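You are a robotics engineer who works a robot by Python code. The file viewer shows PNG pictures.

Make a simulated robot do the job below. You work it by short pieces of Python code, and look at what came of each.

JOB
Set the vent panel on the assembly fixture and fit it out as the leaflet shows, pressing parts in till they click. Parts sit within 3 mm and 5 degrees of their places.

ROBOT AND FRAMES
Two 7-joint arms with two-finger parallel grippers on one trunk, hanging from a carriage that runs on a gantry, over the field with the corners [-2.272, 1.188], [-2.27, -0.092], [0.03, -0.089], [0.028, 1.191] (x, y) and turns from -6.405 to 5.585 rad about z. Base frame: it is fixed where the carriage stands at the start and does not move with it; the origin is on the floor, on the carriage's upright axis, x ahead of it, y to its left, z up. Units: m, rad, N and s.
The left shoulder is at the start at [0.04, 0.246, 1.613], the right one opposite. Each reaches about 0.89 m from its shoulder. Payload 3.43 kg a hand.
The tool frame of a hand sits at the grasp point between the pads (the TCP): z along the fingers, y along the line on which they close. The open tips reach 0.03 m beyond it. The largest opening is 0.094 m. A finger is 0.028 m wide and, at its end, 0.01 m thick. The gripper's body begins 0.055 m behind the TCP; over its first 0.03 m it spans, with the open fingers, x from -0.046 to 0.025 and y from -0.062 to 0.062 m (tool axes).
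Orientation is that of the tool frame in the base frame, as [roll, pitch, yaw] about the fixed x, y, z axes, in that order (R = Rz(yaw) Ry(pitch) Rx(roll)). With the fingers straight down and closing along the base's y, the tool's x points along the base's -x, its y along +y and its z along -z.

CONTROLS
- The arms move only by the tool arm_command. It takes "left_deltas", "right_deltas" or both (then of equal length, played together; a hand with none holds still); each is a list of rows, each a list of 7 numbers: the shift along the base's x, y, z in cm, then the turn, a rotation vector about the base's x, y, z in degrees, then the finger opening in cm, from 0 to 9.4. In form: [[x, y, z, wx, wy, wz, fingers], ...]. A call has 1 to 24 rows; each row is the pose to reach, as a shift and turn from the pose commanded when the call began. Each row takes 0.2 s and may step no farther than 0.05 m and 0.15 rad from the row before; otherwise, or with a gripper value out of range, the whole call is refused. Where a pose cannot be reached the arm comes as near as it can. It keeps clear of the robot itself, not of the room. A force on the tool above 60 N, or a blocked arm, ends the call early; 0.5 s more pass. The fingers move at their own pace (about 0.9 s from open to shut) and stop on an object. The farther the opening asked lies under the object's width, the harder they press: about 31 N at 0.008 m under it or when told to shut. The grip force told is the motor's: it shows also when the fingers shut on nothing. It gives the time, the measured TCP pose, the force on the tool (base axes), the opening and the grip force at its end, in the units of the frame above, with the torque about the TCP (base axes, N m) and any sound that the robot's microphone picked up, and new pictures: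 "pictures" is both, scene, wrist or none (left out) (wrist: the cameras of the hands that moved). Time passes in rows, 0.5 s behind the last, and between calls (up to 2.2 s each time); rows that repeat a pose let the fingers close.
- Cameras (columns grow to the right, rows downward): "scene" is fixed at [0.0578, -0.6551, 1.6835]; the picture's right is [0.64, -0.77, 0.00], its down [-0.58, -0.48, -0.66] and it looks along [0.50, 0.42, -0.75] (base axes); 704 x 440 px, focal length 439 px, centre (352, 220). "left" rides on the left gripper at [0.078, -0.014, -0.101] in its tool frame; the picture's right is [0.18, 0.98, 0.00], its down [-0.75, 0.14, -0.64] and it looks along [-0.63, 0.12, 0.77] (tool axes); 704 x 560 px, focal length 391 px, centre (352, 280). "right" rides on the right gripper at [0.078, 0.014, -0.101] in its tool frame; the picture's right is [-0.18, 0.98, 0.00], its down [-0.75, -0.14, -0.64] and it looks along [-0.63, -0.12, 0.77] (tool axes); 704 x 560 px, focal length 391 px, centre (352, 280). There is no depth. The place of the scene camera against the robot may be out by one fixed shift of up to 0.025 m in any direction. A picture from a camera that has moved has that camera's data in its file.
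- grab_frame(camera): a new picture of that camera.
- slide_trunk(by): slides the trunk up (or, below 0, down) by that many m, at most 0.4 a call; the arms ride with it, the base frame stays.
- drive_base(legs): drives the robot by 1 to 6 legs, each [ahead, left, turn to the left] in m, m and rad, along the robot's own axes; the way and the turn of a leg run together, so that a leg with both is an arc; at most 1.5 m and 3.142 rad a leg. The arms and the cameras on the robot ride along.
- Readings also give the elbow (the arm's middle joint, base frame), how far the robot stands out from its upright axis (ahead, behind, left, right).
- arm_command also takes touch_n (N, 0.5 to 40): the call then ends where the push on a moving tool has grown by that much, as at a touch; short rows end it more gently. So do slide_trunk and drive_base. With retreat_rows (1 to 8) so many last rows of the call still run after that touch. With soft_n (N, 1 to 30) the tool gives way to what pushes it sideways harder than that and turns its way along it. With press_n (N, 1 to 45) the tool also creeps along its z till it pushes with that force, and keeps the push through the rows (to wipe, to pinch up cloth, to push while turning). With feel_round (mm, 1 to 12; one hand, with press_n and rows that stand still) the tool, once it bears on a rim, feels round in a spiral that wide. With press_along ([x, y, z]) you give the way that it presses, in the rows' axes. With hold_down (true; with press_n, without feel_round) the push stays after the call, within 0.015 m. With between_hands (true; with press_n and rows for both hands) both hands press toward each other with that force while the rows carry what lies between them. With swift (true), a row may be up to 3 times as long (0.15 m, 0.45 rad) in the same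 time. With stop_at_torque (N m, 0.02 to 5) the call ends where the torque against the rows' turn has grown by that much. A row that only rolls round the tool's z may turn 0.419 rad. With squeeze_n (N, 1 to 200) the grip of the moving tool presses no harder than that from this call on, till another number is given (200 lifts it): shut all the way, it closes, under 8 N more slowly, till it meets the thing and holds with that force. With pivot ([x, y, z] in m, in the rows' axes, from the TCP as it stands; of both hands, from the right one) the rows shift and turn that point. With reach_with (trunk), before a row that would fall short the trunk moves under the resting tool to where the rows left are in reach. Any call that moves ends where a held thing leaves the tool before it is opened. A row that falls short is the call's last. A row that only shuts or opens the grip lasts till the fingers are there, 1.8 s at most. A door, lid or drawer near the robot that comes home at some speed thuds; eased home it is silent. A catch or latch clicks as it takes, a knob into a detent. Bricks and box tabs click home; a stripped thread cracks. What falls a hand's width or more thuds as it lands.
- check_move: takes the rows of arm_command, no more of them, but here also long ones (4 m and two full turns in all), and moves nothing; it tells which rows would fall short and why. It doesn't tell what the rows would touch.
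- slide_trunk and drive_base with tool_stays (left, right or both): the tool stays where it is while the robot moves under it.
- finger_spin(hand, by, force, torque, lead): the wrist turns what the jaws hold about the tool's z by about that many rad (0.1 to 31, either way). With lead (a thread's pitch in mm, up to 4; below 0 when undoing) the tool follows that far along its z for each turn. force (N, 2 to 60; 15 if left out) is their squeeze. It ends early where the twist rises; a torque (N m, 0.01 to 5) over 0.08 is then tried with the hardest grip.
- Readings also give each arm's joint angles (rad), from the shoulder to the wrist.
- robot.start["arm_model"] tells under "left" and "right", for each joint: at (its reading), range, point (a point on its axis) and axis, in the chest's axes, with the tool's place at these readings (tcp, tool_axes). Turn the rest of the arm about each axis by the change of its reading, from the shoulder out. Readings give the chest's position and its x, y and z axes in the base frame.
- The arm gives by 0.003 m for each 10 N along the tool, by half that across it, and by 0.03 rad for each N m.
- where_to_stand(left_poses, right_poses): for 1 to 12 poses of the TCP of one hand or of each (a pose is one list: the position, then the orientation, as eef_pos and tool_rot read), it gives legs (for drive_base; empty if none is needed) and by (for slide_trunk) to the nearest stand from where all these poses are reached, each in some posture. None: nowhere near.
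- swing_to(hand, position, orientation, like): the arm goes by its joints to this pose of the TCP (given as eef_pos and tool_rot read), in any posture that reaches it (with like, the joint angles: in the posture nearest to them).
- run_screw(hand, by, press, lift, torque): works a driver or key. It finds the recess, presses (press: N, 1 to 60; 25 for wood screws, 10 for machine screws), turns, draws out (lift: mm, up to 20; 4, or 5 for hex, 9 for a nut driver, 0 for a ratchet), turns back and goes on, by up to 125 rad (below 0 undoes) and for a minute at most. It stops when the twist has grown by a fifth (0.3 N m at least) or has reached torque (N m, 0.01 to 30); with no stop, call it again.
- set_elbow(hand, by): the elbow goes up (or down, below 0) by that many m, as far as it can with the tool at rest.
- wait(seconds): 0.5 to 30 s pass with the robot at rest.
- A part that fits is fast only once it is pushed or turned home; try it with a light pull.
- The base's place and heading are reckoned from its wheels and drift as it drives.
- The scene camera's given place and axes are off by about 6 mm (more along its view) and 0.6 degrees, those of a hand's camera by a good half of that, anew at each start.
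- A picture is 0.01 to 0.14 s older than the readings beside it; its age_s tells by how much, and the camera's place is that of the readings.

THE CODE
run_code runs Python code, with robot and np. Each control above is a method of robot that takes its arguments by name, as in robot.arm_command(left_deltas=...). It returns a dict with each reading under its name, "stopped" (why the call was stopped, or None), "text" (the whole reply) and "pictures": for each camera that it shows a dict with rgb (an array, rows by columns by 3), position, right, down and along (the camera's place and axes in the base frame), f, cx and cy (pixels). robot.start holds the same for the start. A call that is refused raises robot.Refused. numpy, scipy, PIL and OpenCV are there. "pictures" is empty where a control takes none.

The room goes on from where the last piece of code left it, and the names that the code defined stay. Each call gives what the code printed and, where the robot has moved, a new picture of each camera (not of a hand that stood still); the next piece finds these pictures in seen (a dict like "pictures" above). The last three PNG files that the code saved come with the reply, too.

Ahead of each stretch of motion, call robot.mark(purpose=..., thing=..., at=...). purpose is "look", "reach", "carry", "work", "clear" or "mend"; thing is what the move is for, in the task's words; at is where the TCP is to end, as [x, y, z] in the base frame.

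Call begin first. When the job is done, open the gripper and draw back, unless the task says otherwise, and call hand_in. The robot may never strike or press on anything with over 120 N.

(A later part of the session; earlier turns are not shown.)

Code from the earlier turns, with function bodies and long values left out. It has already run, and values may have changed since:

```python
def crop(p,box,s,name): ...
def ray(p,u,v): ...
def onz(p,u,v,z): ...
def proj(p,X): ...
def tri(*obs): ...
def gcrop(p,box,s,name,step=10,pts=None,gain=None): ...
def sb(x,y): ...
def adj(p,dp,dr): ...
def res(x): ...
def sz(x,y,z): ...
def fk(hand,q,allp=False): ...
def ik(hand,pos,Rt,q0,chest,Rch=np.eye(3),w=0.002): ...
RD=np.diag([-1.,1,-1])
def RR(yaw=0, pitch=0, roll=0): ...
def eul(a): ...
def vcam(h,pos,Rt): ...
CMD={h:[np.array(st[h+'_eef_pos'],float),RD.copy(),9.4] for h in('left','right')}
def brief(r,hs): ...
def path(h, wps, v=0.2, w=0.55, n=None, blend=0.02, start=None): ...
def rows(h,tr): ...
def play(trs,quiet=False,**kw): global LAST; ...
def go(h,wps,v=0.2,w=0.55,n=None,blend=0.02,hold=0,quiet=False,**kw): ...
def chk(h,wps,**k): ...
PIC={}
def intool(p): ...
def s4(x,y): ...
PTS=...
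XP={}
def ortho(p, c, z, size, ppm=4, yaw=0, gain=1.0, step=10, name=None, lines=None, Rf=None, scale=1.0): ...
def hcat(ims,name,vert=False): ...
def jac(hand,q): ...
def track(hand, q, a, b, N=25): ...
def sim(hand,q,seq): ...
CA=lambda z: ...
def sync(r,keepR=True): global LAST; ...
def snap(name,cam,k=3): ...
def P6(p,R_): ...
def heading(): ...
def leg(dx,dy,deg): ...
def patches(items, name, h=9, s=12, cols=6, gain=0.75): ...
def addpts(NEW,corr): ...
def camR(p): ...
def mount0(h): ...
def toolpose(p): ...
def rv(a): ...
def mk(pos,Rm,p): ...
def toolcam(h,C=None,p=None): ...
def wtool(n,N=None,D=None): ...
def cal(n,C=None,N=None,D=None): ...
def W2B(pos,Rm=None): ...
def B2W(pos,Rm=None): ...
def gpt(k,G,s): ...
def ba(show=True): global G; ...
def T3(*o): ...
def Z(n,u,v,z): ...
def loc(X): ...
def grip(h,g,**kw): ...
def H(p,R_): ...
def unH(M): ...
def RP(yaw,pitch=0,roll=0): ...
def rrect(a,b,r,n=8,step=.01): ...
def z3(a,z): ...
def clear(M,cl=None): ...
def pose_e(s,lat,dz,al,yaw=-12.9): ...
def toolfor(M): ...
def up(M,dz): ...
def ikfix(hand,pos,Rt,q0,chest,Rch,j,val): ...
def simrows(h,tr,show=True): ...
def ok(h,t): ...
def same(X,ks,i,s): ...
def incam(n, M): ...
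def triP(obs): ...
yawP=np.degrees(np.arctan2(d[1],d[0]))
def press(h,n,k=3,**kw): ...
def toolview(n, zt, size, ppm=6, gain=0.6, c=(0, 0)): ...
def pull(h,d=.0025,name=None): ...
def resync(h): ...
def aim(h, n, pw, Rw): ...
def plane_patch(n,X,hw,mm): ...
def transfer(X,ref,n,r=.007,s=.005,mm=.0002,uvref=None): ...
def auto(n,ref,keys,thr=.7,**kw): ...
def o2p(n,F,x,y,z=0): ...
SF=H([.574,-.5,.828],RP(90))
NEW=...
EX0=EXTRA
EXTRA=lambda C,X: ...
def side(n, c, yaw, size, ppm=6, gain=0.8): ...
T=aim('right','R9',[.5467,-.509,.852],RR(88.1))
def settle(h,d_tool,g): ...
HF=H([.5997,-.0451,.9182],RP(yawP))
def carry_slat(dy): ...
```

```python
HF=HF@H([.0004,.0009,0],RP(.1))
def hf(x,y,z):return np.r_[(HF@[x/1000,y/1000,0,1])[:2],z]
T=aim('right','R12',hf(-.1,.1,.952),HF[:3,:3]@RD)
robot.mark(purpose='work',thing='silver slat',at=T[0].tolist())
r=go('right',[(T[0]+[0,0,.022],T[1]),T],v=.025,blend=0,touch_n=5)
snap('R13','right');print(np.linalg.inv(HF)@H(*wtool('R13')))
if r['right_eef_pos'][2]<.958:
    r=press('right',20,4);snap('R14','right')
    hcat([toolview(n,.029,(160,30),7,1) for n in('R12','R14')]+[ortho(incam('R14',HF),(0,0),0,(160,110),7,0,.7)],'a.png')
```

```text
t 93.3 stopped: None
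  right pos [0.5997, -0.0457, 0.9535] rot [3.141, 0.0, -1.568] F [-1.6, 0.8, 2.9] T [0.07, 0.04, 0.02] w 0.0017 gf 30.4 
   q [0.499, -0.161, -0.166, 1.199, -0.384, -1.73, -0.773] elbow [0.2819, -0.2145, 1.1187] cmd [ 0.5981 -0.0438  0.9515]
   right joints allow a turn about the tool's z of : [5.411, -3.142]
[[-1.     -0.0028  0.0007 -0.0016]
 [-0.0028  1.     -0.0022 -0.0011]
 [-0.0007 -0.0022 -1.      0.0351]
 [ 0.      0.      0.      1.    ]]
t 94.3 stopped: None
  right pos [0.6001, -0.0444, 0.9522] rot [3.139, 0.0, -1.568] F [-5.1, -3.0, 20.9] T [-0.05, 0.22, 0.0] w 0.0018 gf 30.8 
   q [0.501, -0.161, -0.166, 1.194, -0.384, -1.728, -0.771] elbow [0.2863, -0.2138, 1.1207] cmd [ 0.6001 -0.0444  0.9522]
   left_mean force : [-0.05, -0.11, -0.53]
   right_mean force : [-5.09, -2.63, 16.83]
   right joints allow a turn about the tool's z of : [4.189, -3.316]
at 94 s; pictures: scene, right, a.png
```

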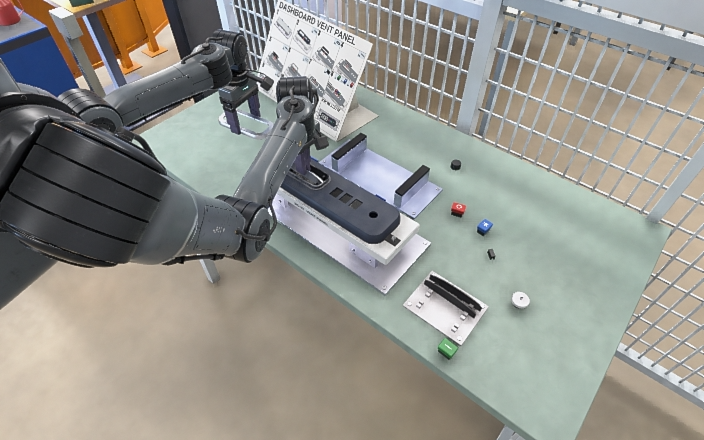

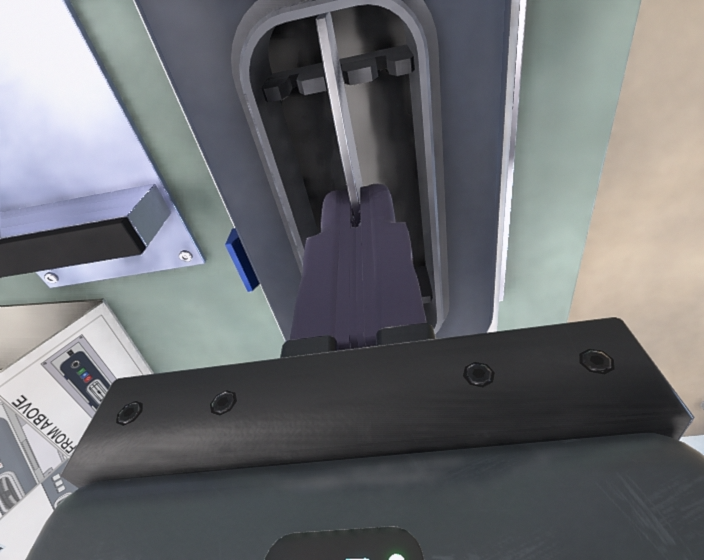

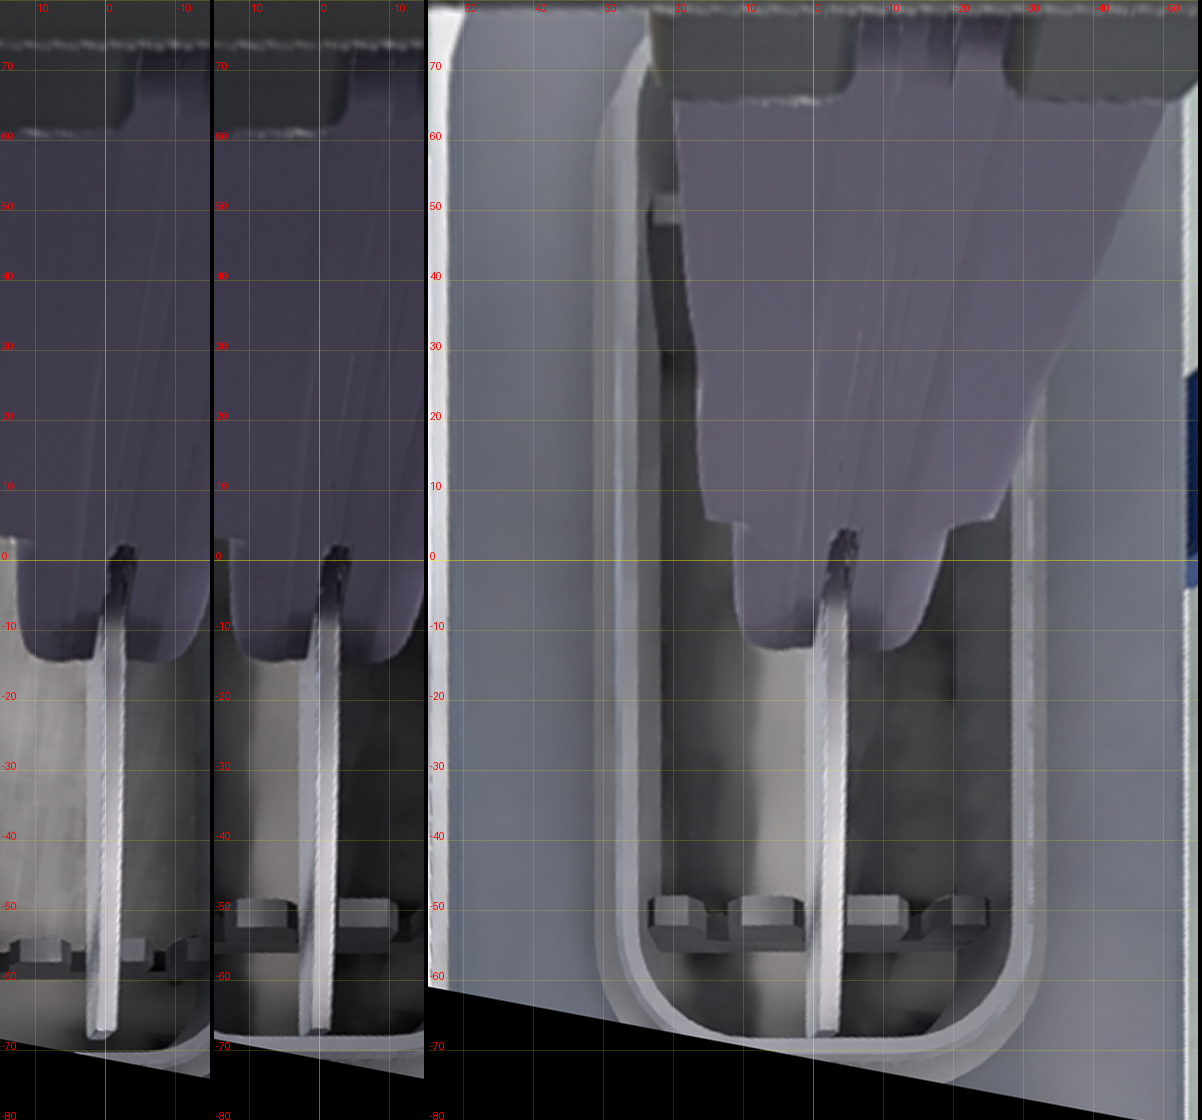

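```python
r=press('right',32,4);snap('R15','right')
hcat([toolview(n,.029,(160,70),7,.8) for n in('R14','R15')],'a.png')
```

```text
t 95.3 stopped: None
  right pos [0.6004, -0.0442, 0.9522] rot [3.137, 0.0, -1.569] F [-9.6, -4.8, 31.0] T [-0.07, 0.36, -0.05] w 0.0018 gf 31.2 
   q [0.504, -0.162, -0.164, 1.189, -0.384, -1.73, -0.771] elbow [0.2886, -0.2155, 1.1202] cmd [ 0.6004 -0.0442  0.9522]
   left_mean force : [-0.21, 0.03, -0.21]
   right_mean force : [-9.4, -4.12, 29.6]
   right joints allow a turn about the tool's z of : [4.014, -3.316]
at 95 s; pictures: scene, a.png
```

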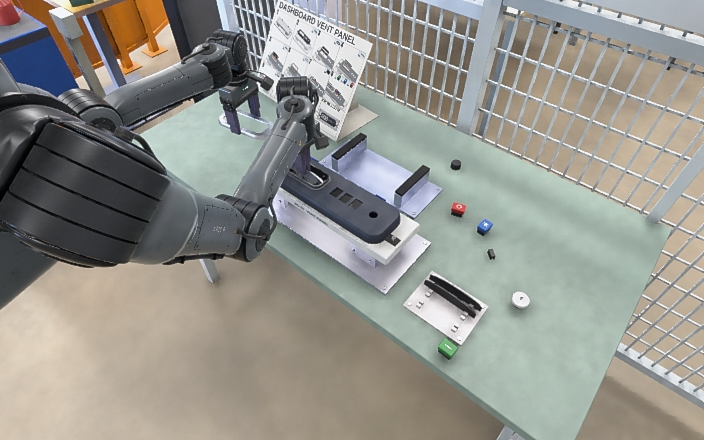

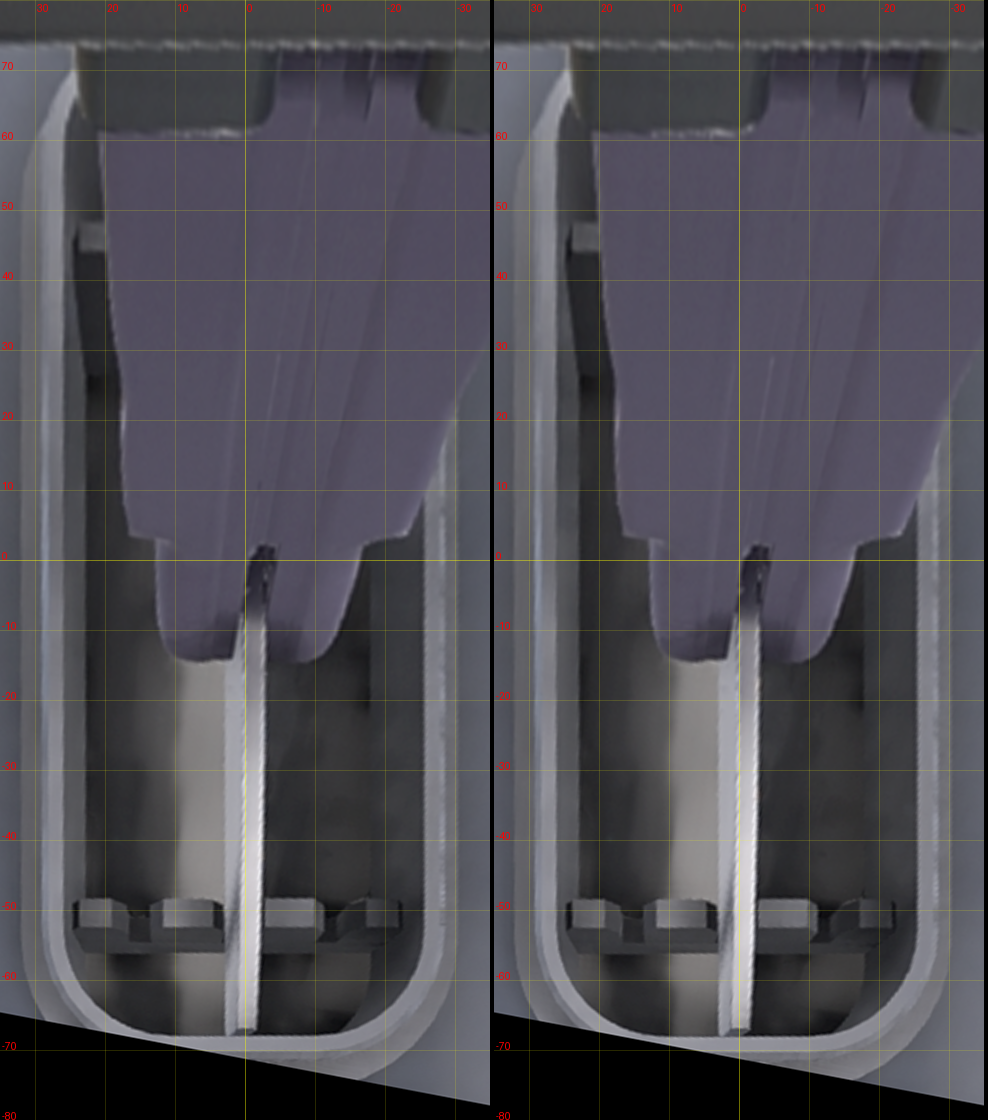

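```python
pseat=pull('right',.003,'R16')
hcat([toolview(n,.029,(160,70),7,.8) for n in('R15','R16')],'a.png')
```

```text
t 96.0 stopped: None
  right pos [0.5998, -0.0442, 0.9523] rot [-3.139, 0.001, -1.57] F [0.1, -0.6, 2.7] T [-0.03, -0.06, -0.01] w 0.0017 gf 30.6 
   q [0.497, -0.159, -0.168, 1.201, -0.384, -1.73, -0.77] elbow [0.2856, -0.216, 1.1165] cmd [ 0.6004 -0.0442  0.9552]
   right joints allow a turn about the tool's z of : [5.411, -3.142]
at 96 s; pictures: scene, a.png
```

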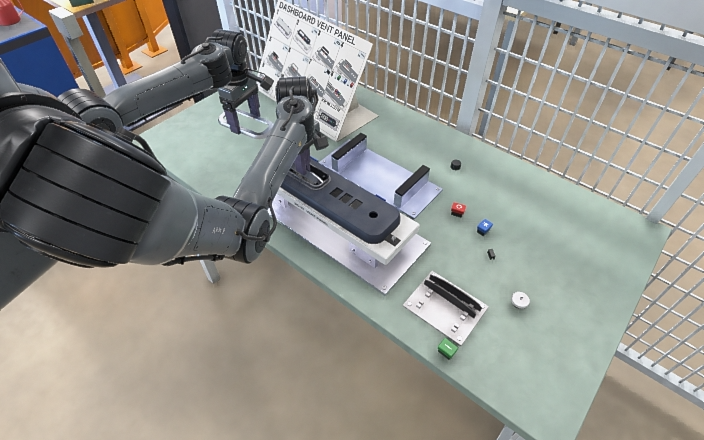

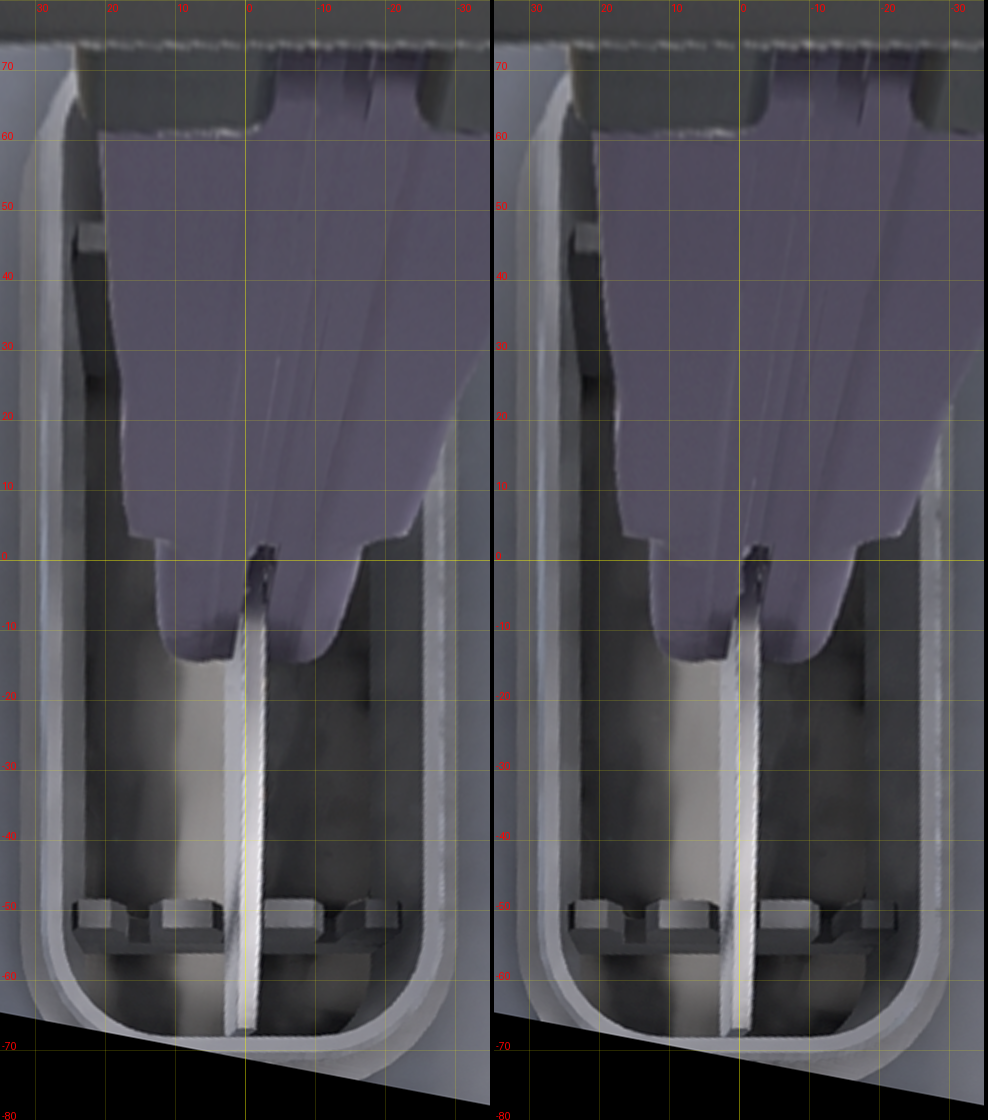

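```python
p_,R_,g=CMD['right'];r=play({'right':[(p_+[0,0,.0035],R_,g)]*3});snap('R16','right')
hcat([toolview(n,.029,(160,70),7,.8) for n in('R15','R16')],'a.png')
```

```text
t 96.7 stopped: None
  right pos [0.598, -0.0436, 0.953] rot [-3.141, 0.001, -1.57] F [0.5, -0.2, -0.2] T [0.02, -0.02, -0.02] w 0.0017 gf 31.1 
   q [0.499, -0.162, -0.166, 1.203, -0.386, -1.735, -0.77] elbow [0.2855, -0.2147, 1.1242] cmd [ 0.6004 -0.0442  0.9587]
   left_mean force : [-0.15, 0.31, -0.33]
   right_mean force : [0.27, 0.01, -0.32]
   right joints allow a turn about the tool's z of : [5.236, -3.142]
at 97 s; pictures: scene, a.png
```

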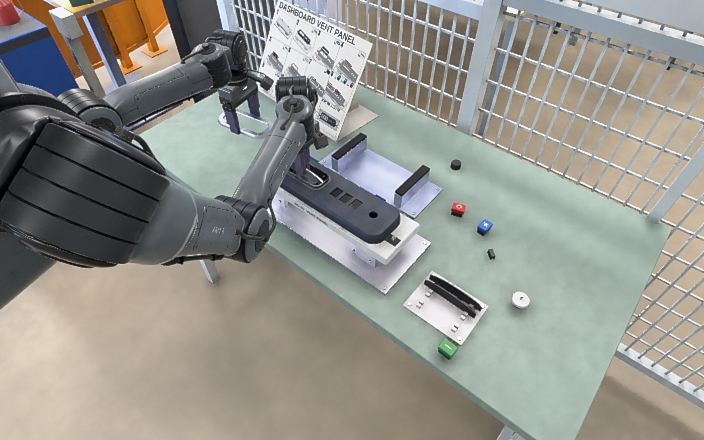

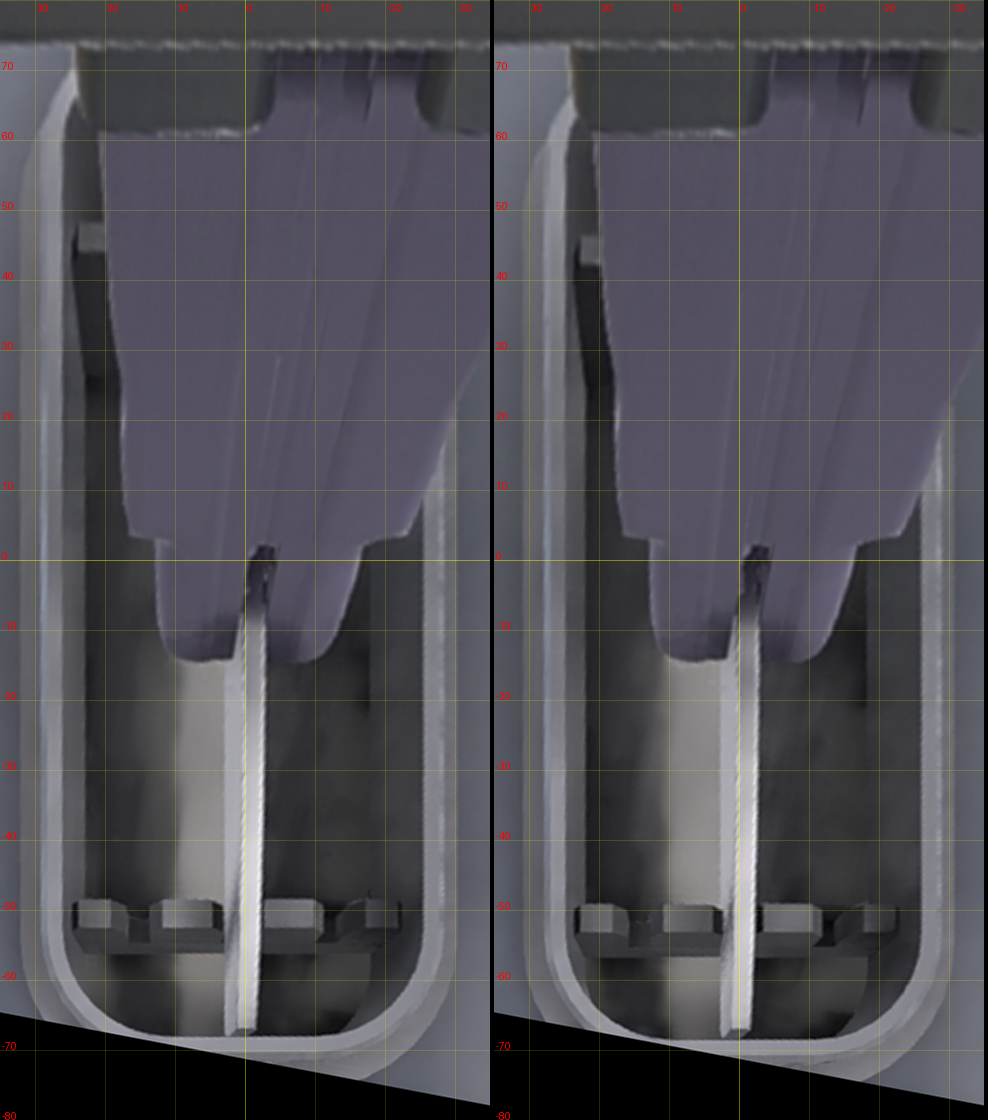

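```python
resync('right');PIC['R16']['cmd']=list(CMD['right'])
print(np.linalg.inv(HF)@H(*wtool('R16')))
p_,R_,g=CMD['right'];p_=p_+[0,-.0005,0]
robot.mark(purpose='work',thing='silver slat',at=p_.tolist())
t=[(p_+[0,0,z],R_,g) for z in(.008,.02,.024,.024,.018,.011,.005,.001,-.001)]
r=play({'right':t})
r=press('right',40,5);snap('R17','right')
hcat([toolview(n,.029,(160,70),7,.8) for n in('R15','R17')],'a.png')
```

```text
[[-1.     -0.0014  0.0008  0.0002]
 [-0.0014  1.     -0.0011  0.0003]
 [-0.0008 -0.0011 -1.      0.0349]
 [ 0.      0.      0.      1.    ]]
t 98.8 stopped: None
  right pos [0.5976, -0.045, 0.9524] rot [-3.141, 0.001, -1.57] F [-0.6, -0.5, 0.2] T [0.0, -0.04, 0.02] w 0.0017 gf 31.6 
   q [0.497, -0.161, -0.162, 1.204, -0.389, -1.735, -0.77] elbow [0.2834, -0.2162, 1.1216] cmd [ 0.598  -0.0441  0.952 ]
   right joints allow a turn about the tool's z of : [5.236, -3.142]
t 100.0 stopped: None
  right pos [0.6008, -0.0434, 0.949] rot [-3.141, -0.002, -1.567] F [-10.9, -3.5, 34.0] T [-0.09, 0.33, -0.07] w 0.0019 gf 30.6 
   q [0.506, -0.159, -0.169, 1.18, -0.386, -1.716, -0.766] elbow [0.2876, -0.2185, 1.1225] cmd [ 0.6008 -0.0434  0.949 ]
   left_mean force : [-0.06, -0.09, -0.34]
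   right_mean force : [-7.5, -3.06, 24.52]
   right joints allow a turn about the tool's z of : [3.84, -3.491]
at 100 s; pictures: scene, right, a.png
```

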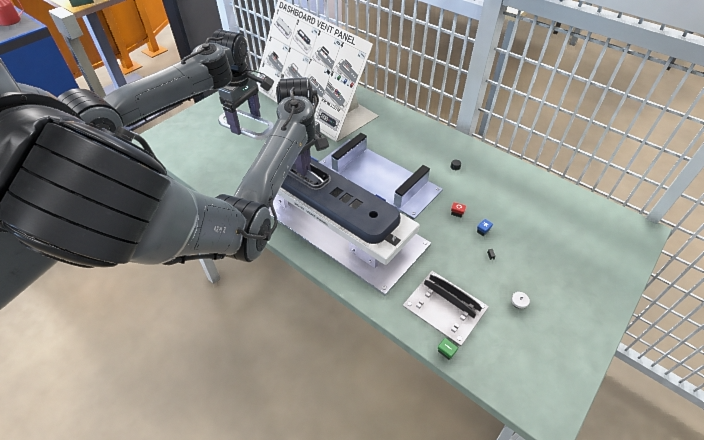

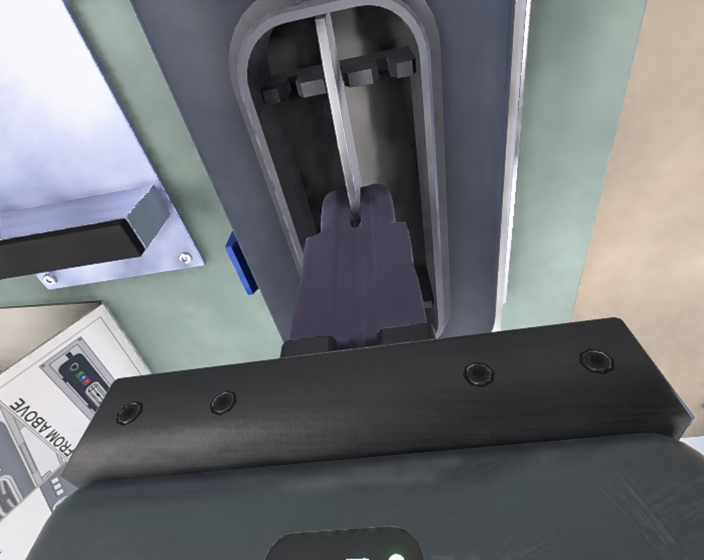

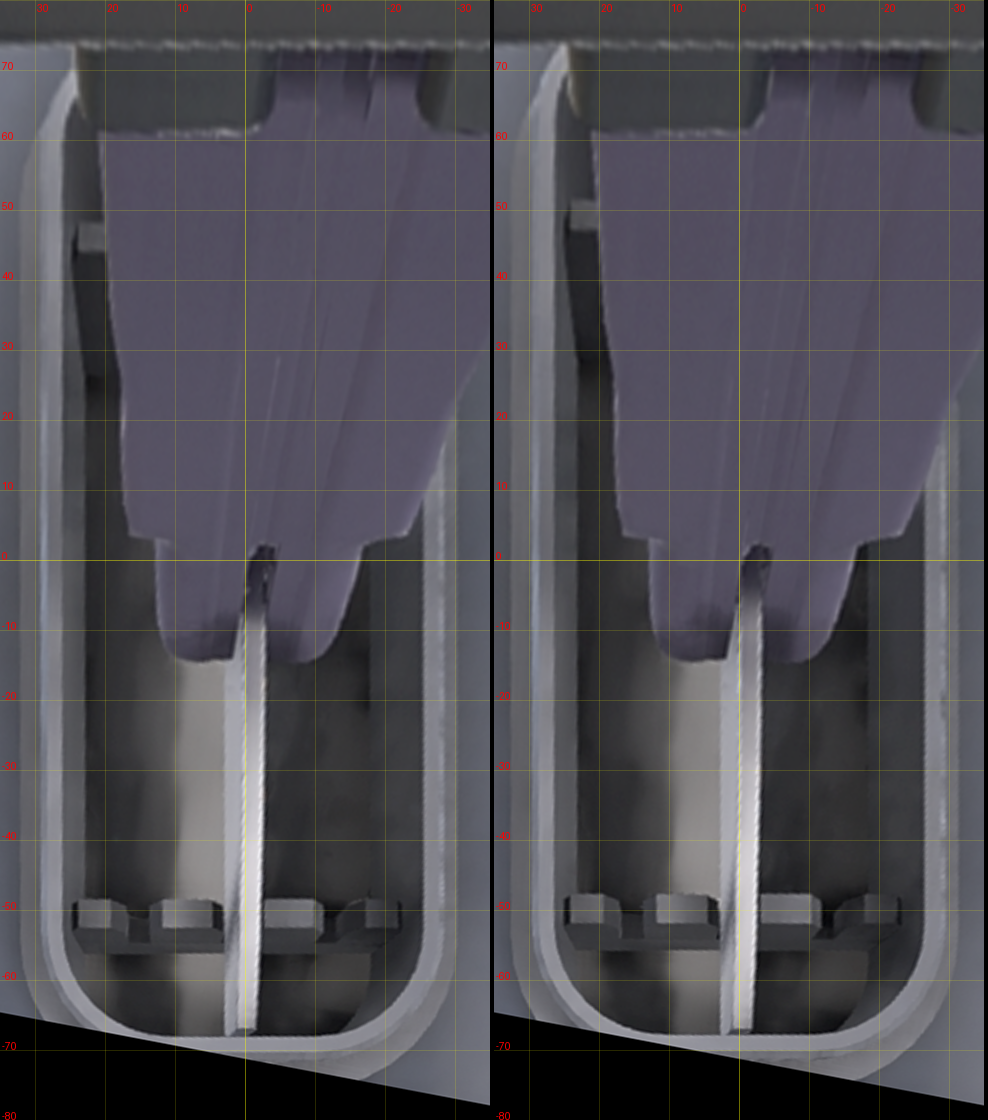

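```python
robot.mark(purpose='clear',thing='silver slat',at=[.598,-.044,.985])
p_,R_,g=CMD['right']
r=play({'right':[(p_+[0,0,.009],R_,g),(p_+[0,0,.0155],R_,g)]})
r=grip('right',.5);snap('R18','right');resync('right')
p_=CMD['right'][0]
robot.mark(purpose='reach',thing='black slat',at=W2B([.5856,-.498,.857]).tolist())
r=go('right',[(p_+[0,0,.022],None,.9),(p_+[0,-.06,.035],None,1.2)],v=.15,blend=.008);snap('R19','right')
hcat([ortho(incam('R19',HF),(0,0),z,(200,90),5,0,.7) for z in(0,.005)],'a.png')
```

```text
t 100.8 stopped: None
  right pos [0.5983, -0.0446, 0.9485] rot [-3.141, 0.0, -1.567] F [0.7, 0.0, 0.9] T [-0.03, -0.03, -0.01] w 0.0019 gf 31.0 
   q [0.497, -0.157, -0.166, 1.196, -0.389, -1.723, -0.768] elbow [0.2865, -0.2164, 1.1198] cmd [ 0.6008 -0.0434  0.9645]
   right joints allow a turn about the tool's z of : [5.411, -3.142]
t 101.8 stopped: None
  right pos [0.598, -0.0442, 0.9489] rot [-3.141, 0.0, -1.567] F [-0.5, -0.9, 0.5] T [-0.01, -0.01, -0.03] w 0.0056 gf 0.0 
   q [0.497, -0.157, -0.168, 1.196, -0.389, -1.723, -0.766] elbow [0.2865, -0.2164, 1.1198] cmd [ 0.6008 -0.0434  0.9645]
   left_mean force : [0.09, -0.1, -0.42]
   right_mean force : [0.46, -0.08, -0.2]
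   right joints allow a turn about the tool's z of : [5.411, -3.142]
t 103.2 stopped: None
  right pos [0.5974, -0.1051, 0.984] rot [-3.141, 0.002, -1.567] F [0.9, 1.0, -0.4] T [-0.01, 0.01, 0.01] w 0.0108 gf 0.1 
   q [0.433, -0.148, -0.023, 1.4, -0.443, -1.866, -0.864] elbow [0.2704, -0.2279, 1.1102] cmd [ 0.598  -0.1042  0.9839]
   right joints allow a turn about the tool's z of : [0.349, -2.793]
at 103 s; pictures: scene, right, a.png
```

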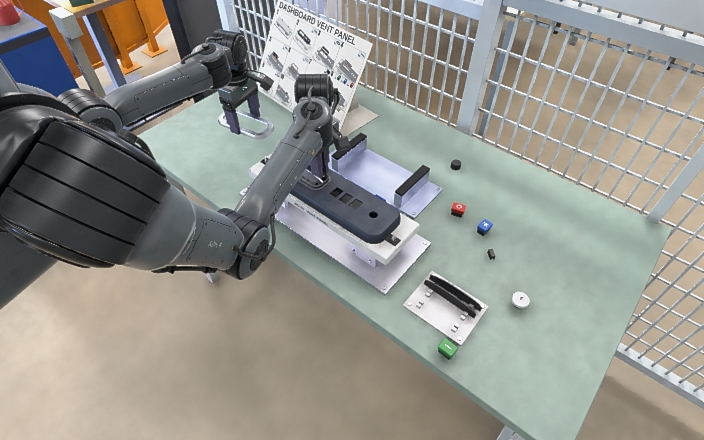

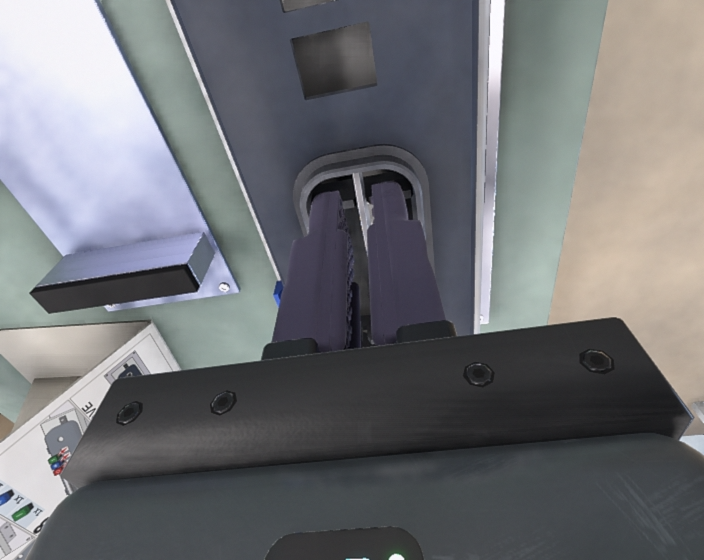

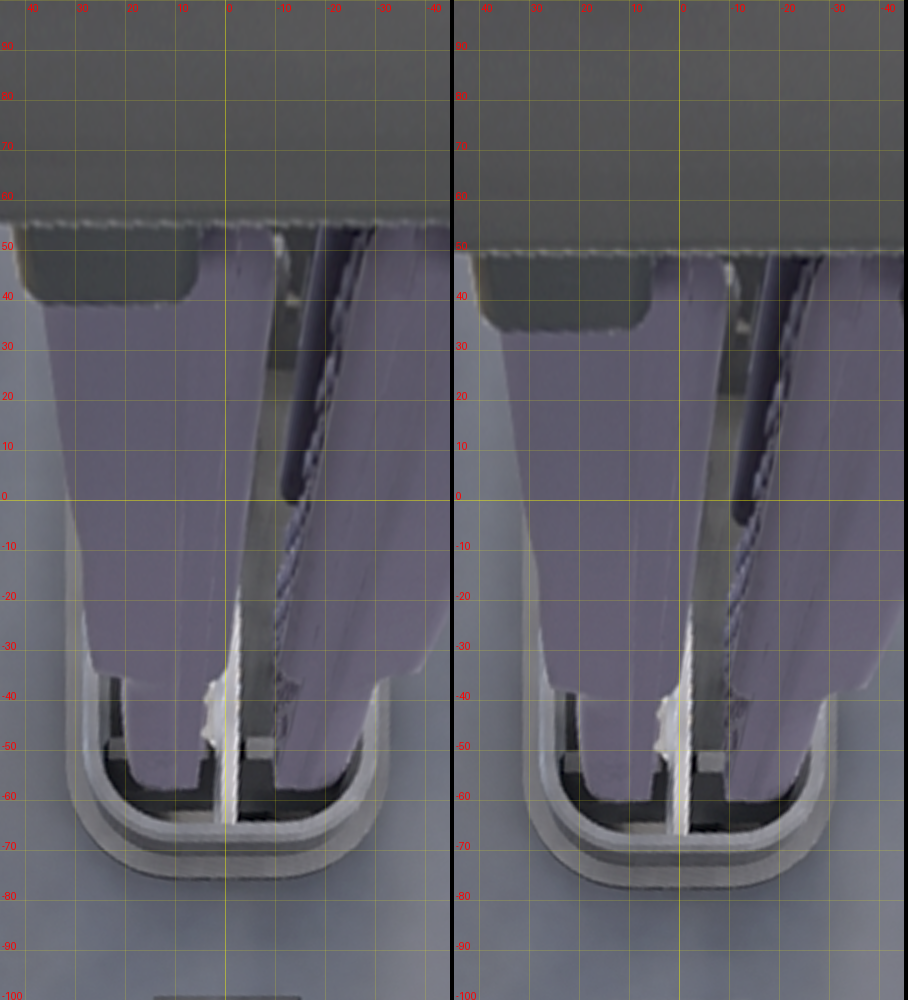

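```python
t=path('right',[([.592,-.39,.975],),W2B([.5856,-.498,.90],RR(88.2)),W2B([.5856,-.498,.872],RR(88.2))+(1.25,)],blend=.012)
if ok('right',t):
    play({'right':t});snap('R20','right');print(wtool('R20'));z=wtool('R20')[0][2]
    hcat([toolview('R20',z-zz,(160,80),7,.7) for zz in(.8225,.8315)],'a.png')
```

```text
t 106.3 stopped: None
  right pos [0.5862, -0.4978, 0.8725] rot [3.133, -0.004, -1.603] F [0.0, -0.6, 0.9] T [0.01, -0.04, -0.04] w 0.0138 gf 0.0 
   q [0.312, 0.239, 0.614, 1.173, -0.569, -1.567, -1.426] elbow [0.2554, -0.3833, 1.0977] cmd [ 0.5853 -0.497   0.872 ]
   right joints allow a turn about the tool's z of : [6.283, -2.793]
(array([ 0.5863, -0.4988,  0.8724]), array([[-0.0317, -0.9995, -0.0071],
       [-0.9995,  0.0318, -0.0035],
       [ 0.0037,  0.007 , -1.    ]]))
at 106 s; pictures: scene, right, a.png
```

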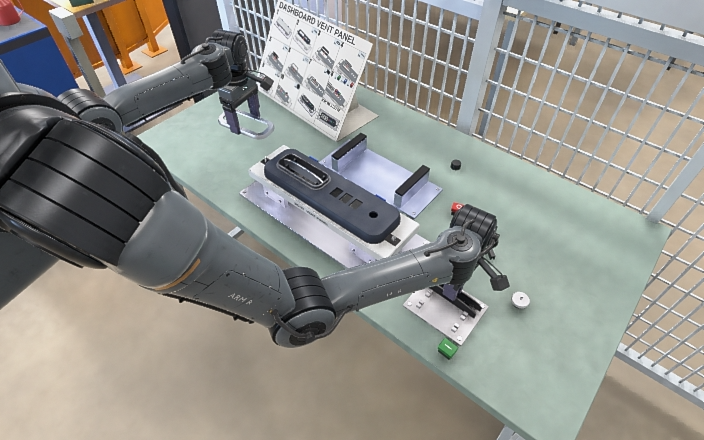

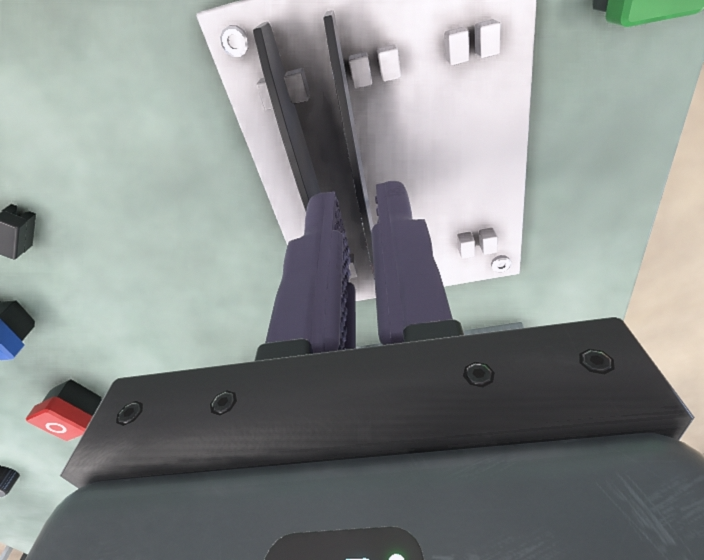

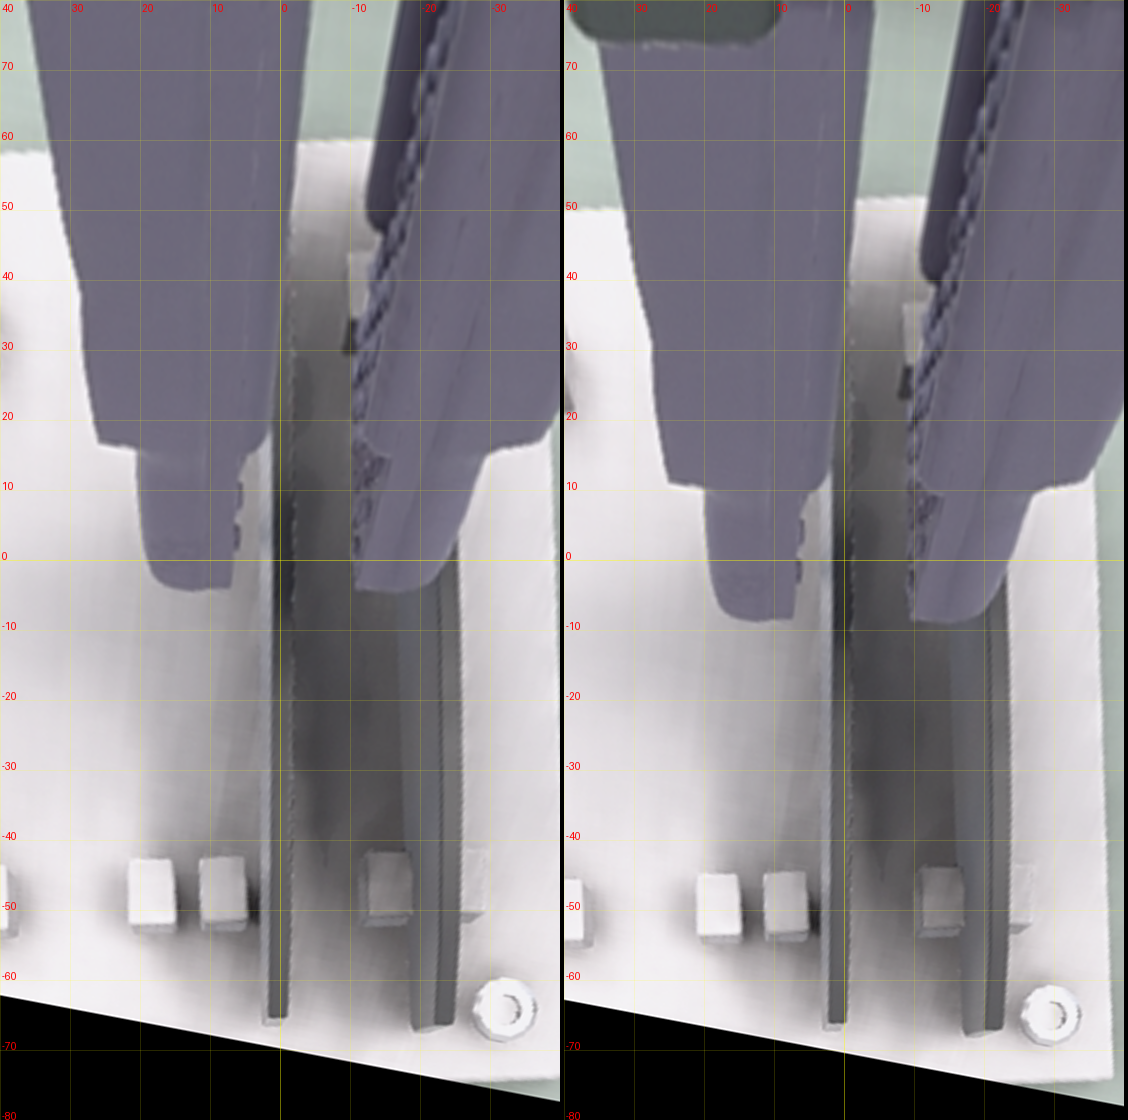

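```python
def nudge(h,n,dx,dy,z,dyaw=0,level=True): # target relative to picture n's hand (mm, toolview axes), at world height z
    t,Rt=wtool(n);p=t+Rt@RD@np.array([dx,dy,0])/1000;p[2]=z;f=Rt@RD
    return aim(h,n,p,RR(np.degrees(np.arctan2(f[1,0],f[0,0]))+dyaw))
T=nudge('right','R20',1.6,.4,.857)
t=path('right',[T],v=.05)+[(T[0],T[1],0)]
r=play({'right':t});snap('R21','right');print(wtool('R21'))
if .001<r['right_grip_width']<.003:
    robot.mark(purpose='carry',thing='black slat',at=W2B(hf(0,-15,.958)).tolist())
    def carry_slat(dy,z=.9875):
        p_=CMD['right'][0];e=W2B(hf(0,dy,z),HF[:3,:3]@RD)
        t=path('right',[(p_+[0,0,.035],),([p_[0]+.003,p_[1]+.02,.97],),([e[0][0],-.36,.997],e[1]),(e[0]+[0,-.04,.01],),e],v=.2,blend=.012)
        if ok('right',t):return play({'right':t})
    carry_slat(-15);snap('R22','right');print(np.linalg.inv(HF)@H(*wtool('R22')))
    hcat([toolview(n,.0345,(160,30),7,.7) for n in('R21','R22')]+[ortho(incam('R22',HF),(0,0),0,(160,110),7,0,.6)],'a.png')
```

```text
t 108.0 stopped: None
  right pos [0.5869, -0.4968, 0.8558] rot [-3.136, -0.006, -1.604] F [-0.1, 0.0, 0.6] T [0.02, -0.01, -0.04] w 0.0019 gf 30.7 
   q [0.3, 0.253, 0.585, 1.134, -0.552, -1.508, -1.417] elbow [0.2509, -0.387, 1.0964] cmd [ 0.5849 -0.4954  0.8566]
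   right joints allow a turn about the tool's z of : [6.283, -2.793]
(array([ 0.587 , -0.4975,  0.8559]), array([[-0.033 , -0.9994,  0.0071],
       [-0.9994,  0.033 , -0.0053],
       [ 0.0051, -0.0073, -1.    ]]))
t 111.7 stopped: None
  right pos [0.6151, -0.0434, 0.9868] rot [3.14, -0.001, -1.572] F [-1.0, -0.4, 0.5] T [0.03, 0.01, 0.03] w 0.0018 gf 31.2 
   q [0.559, -0.183, -0.12, 1.199, -0.408, -1.799, -0.771] elbow [0.2991, -0.2085, 1.1324] cmd [ 0.6137 -0.0437  0.9875]
   right joints allow a turn about the tool's z of : [0.349, -3.142]
[[-1.      0.0026  0.0003  0.0002]
 [ 0.0026  1.      0.0002 -0.0163]
 [-0.0003  0.0002 -1.      0.0693]
 [ 0.      0.      0.      1.    ]]
at 112 s; pictures: scene, right, a.png
```

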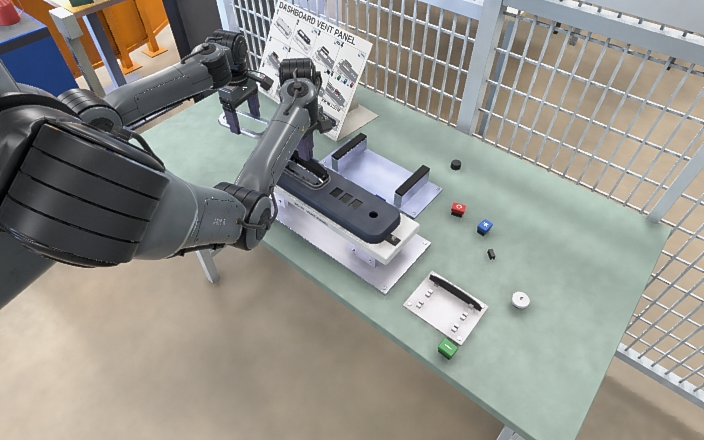

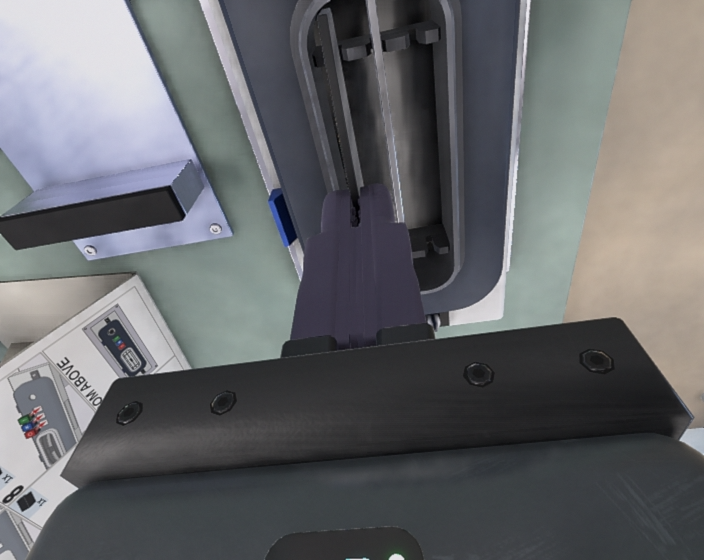

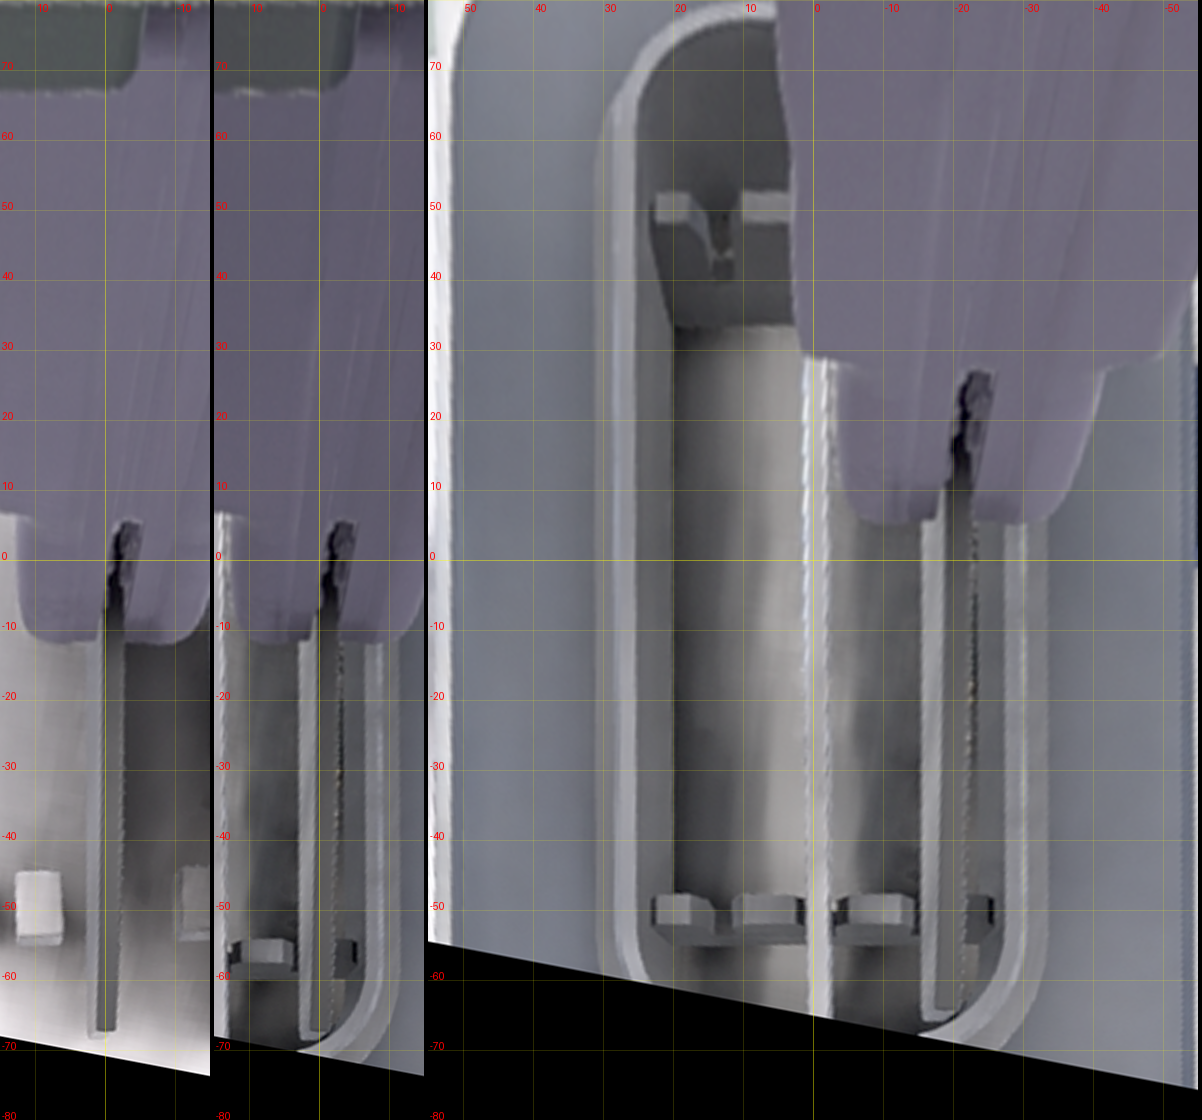

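```python
HF=HF@H([.0002,-.0011,0],np.eye(3))
robot.mark(purpose='work',thing='black slat',at=W2B(hf(0,-15,.957)).tolist())
p_,R_,g=CMD['right'];r=go('right',[(p_+[0,.0006,-.007],)],v=.025);snap('R23','right');print(np.linalg.inv(HF)@H(*wtool('R23')))
z=wtool('R23')[0][2]
hcat([toolview('R23',z-.9275,(44,64),14,.55,c=(-.055,.014)),toolview('R23',z-.9275,(160,64),5,.55,c=(0,.014))],'a.png')
```

```text
t 112.7 stopped: None
  right pos [0.6145, -0.0435, 0.9794] rot [3.14, -0.001, -1.572] F [-0.1, -0.1, 0.3] T [0.01, -0.01, 0.0] w 0.0018 gf 31.2 
   q [0.557, -0.18, -0.126, 1.185, -0.407, -1.78, -0.768] elbow [0.3042, -0.2073, 1.1357] cmd [ 0.6137 -0.0431  0.9805]
   right joints allow a turn about the tool's z of : [0.524, -3.142]
[[-1.      0.0025  0.0008  0.    ]
 [ 0.0025  1.     -0.0005 -0.0144]
 [-0.0008 -0.0005 -1.      0.062 ]
 [ 0.      0.      0.      1.    ]]
at 113 s; pictures: scene, right, a.png
```

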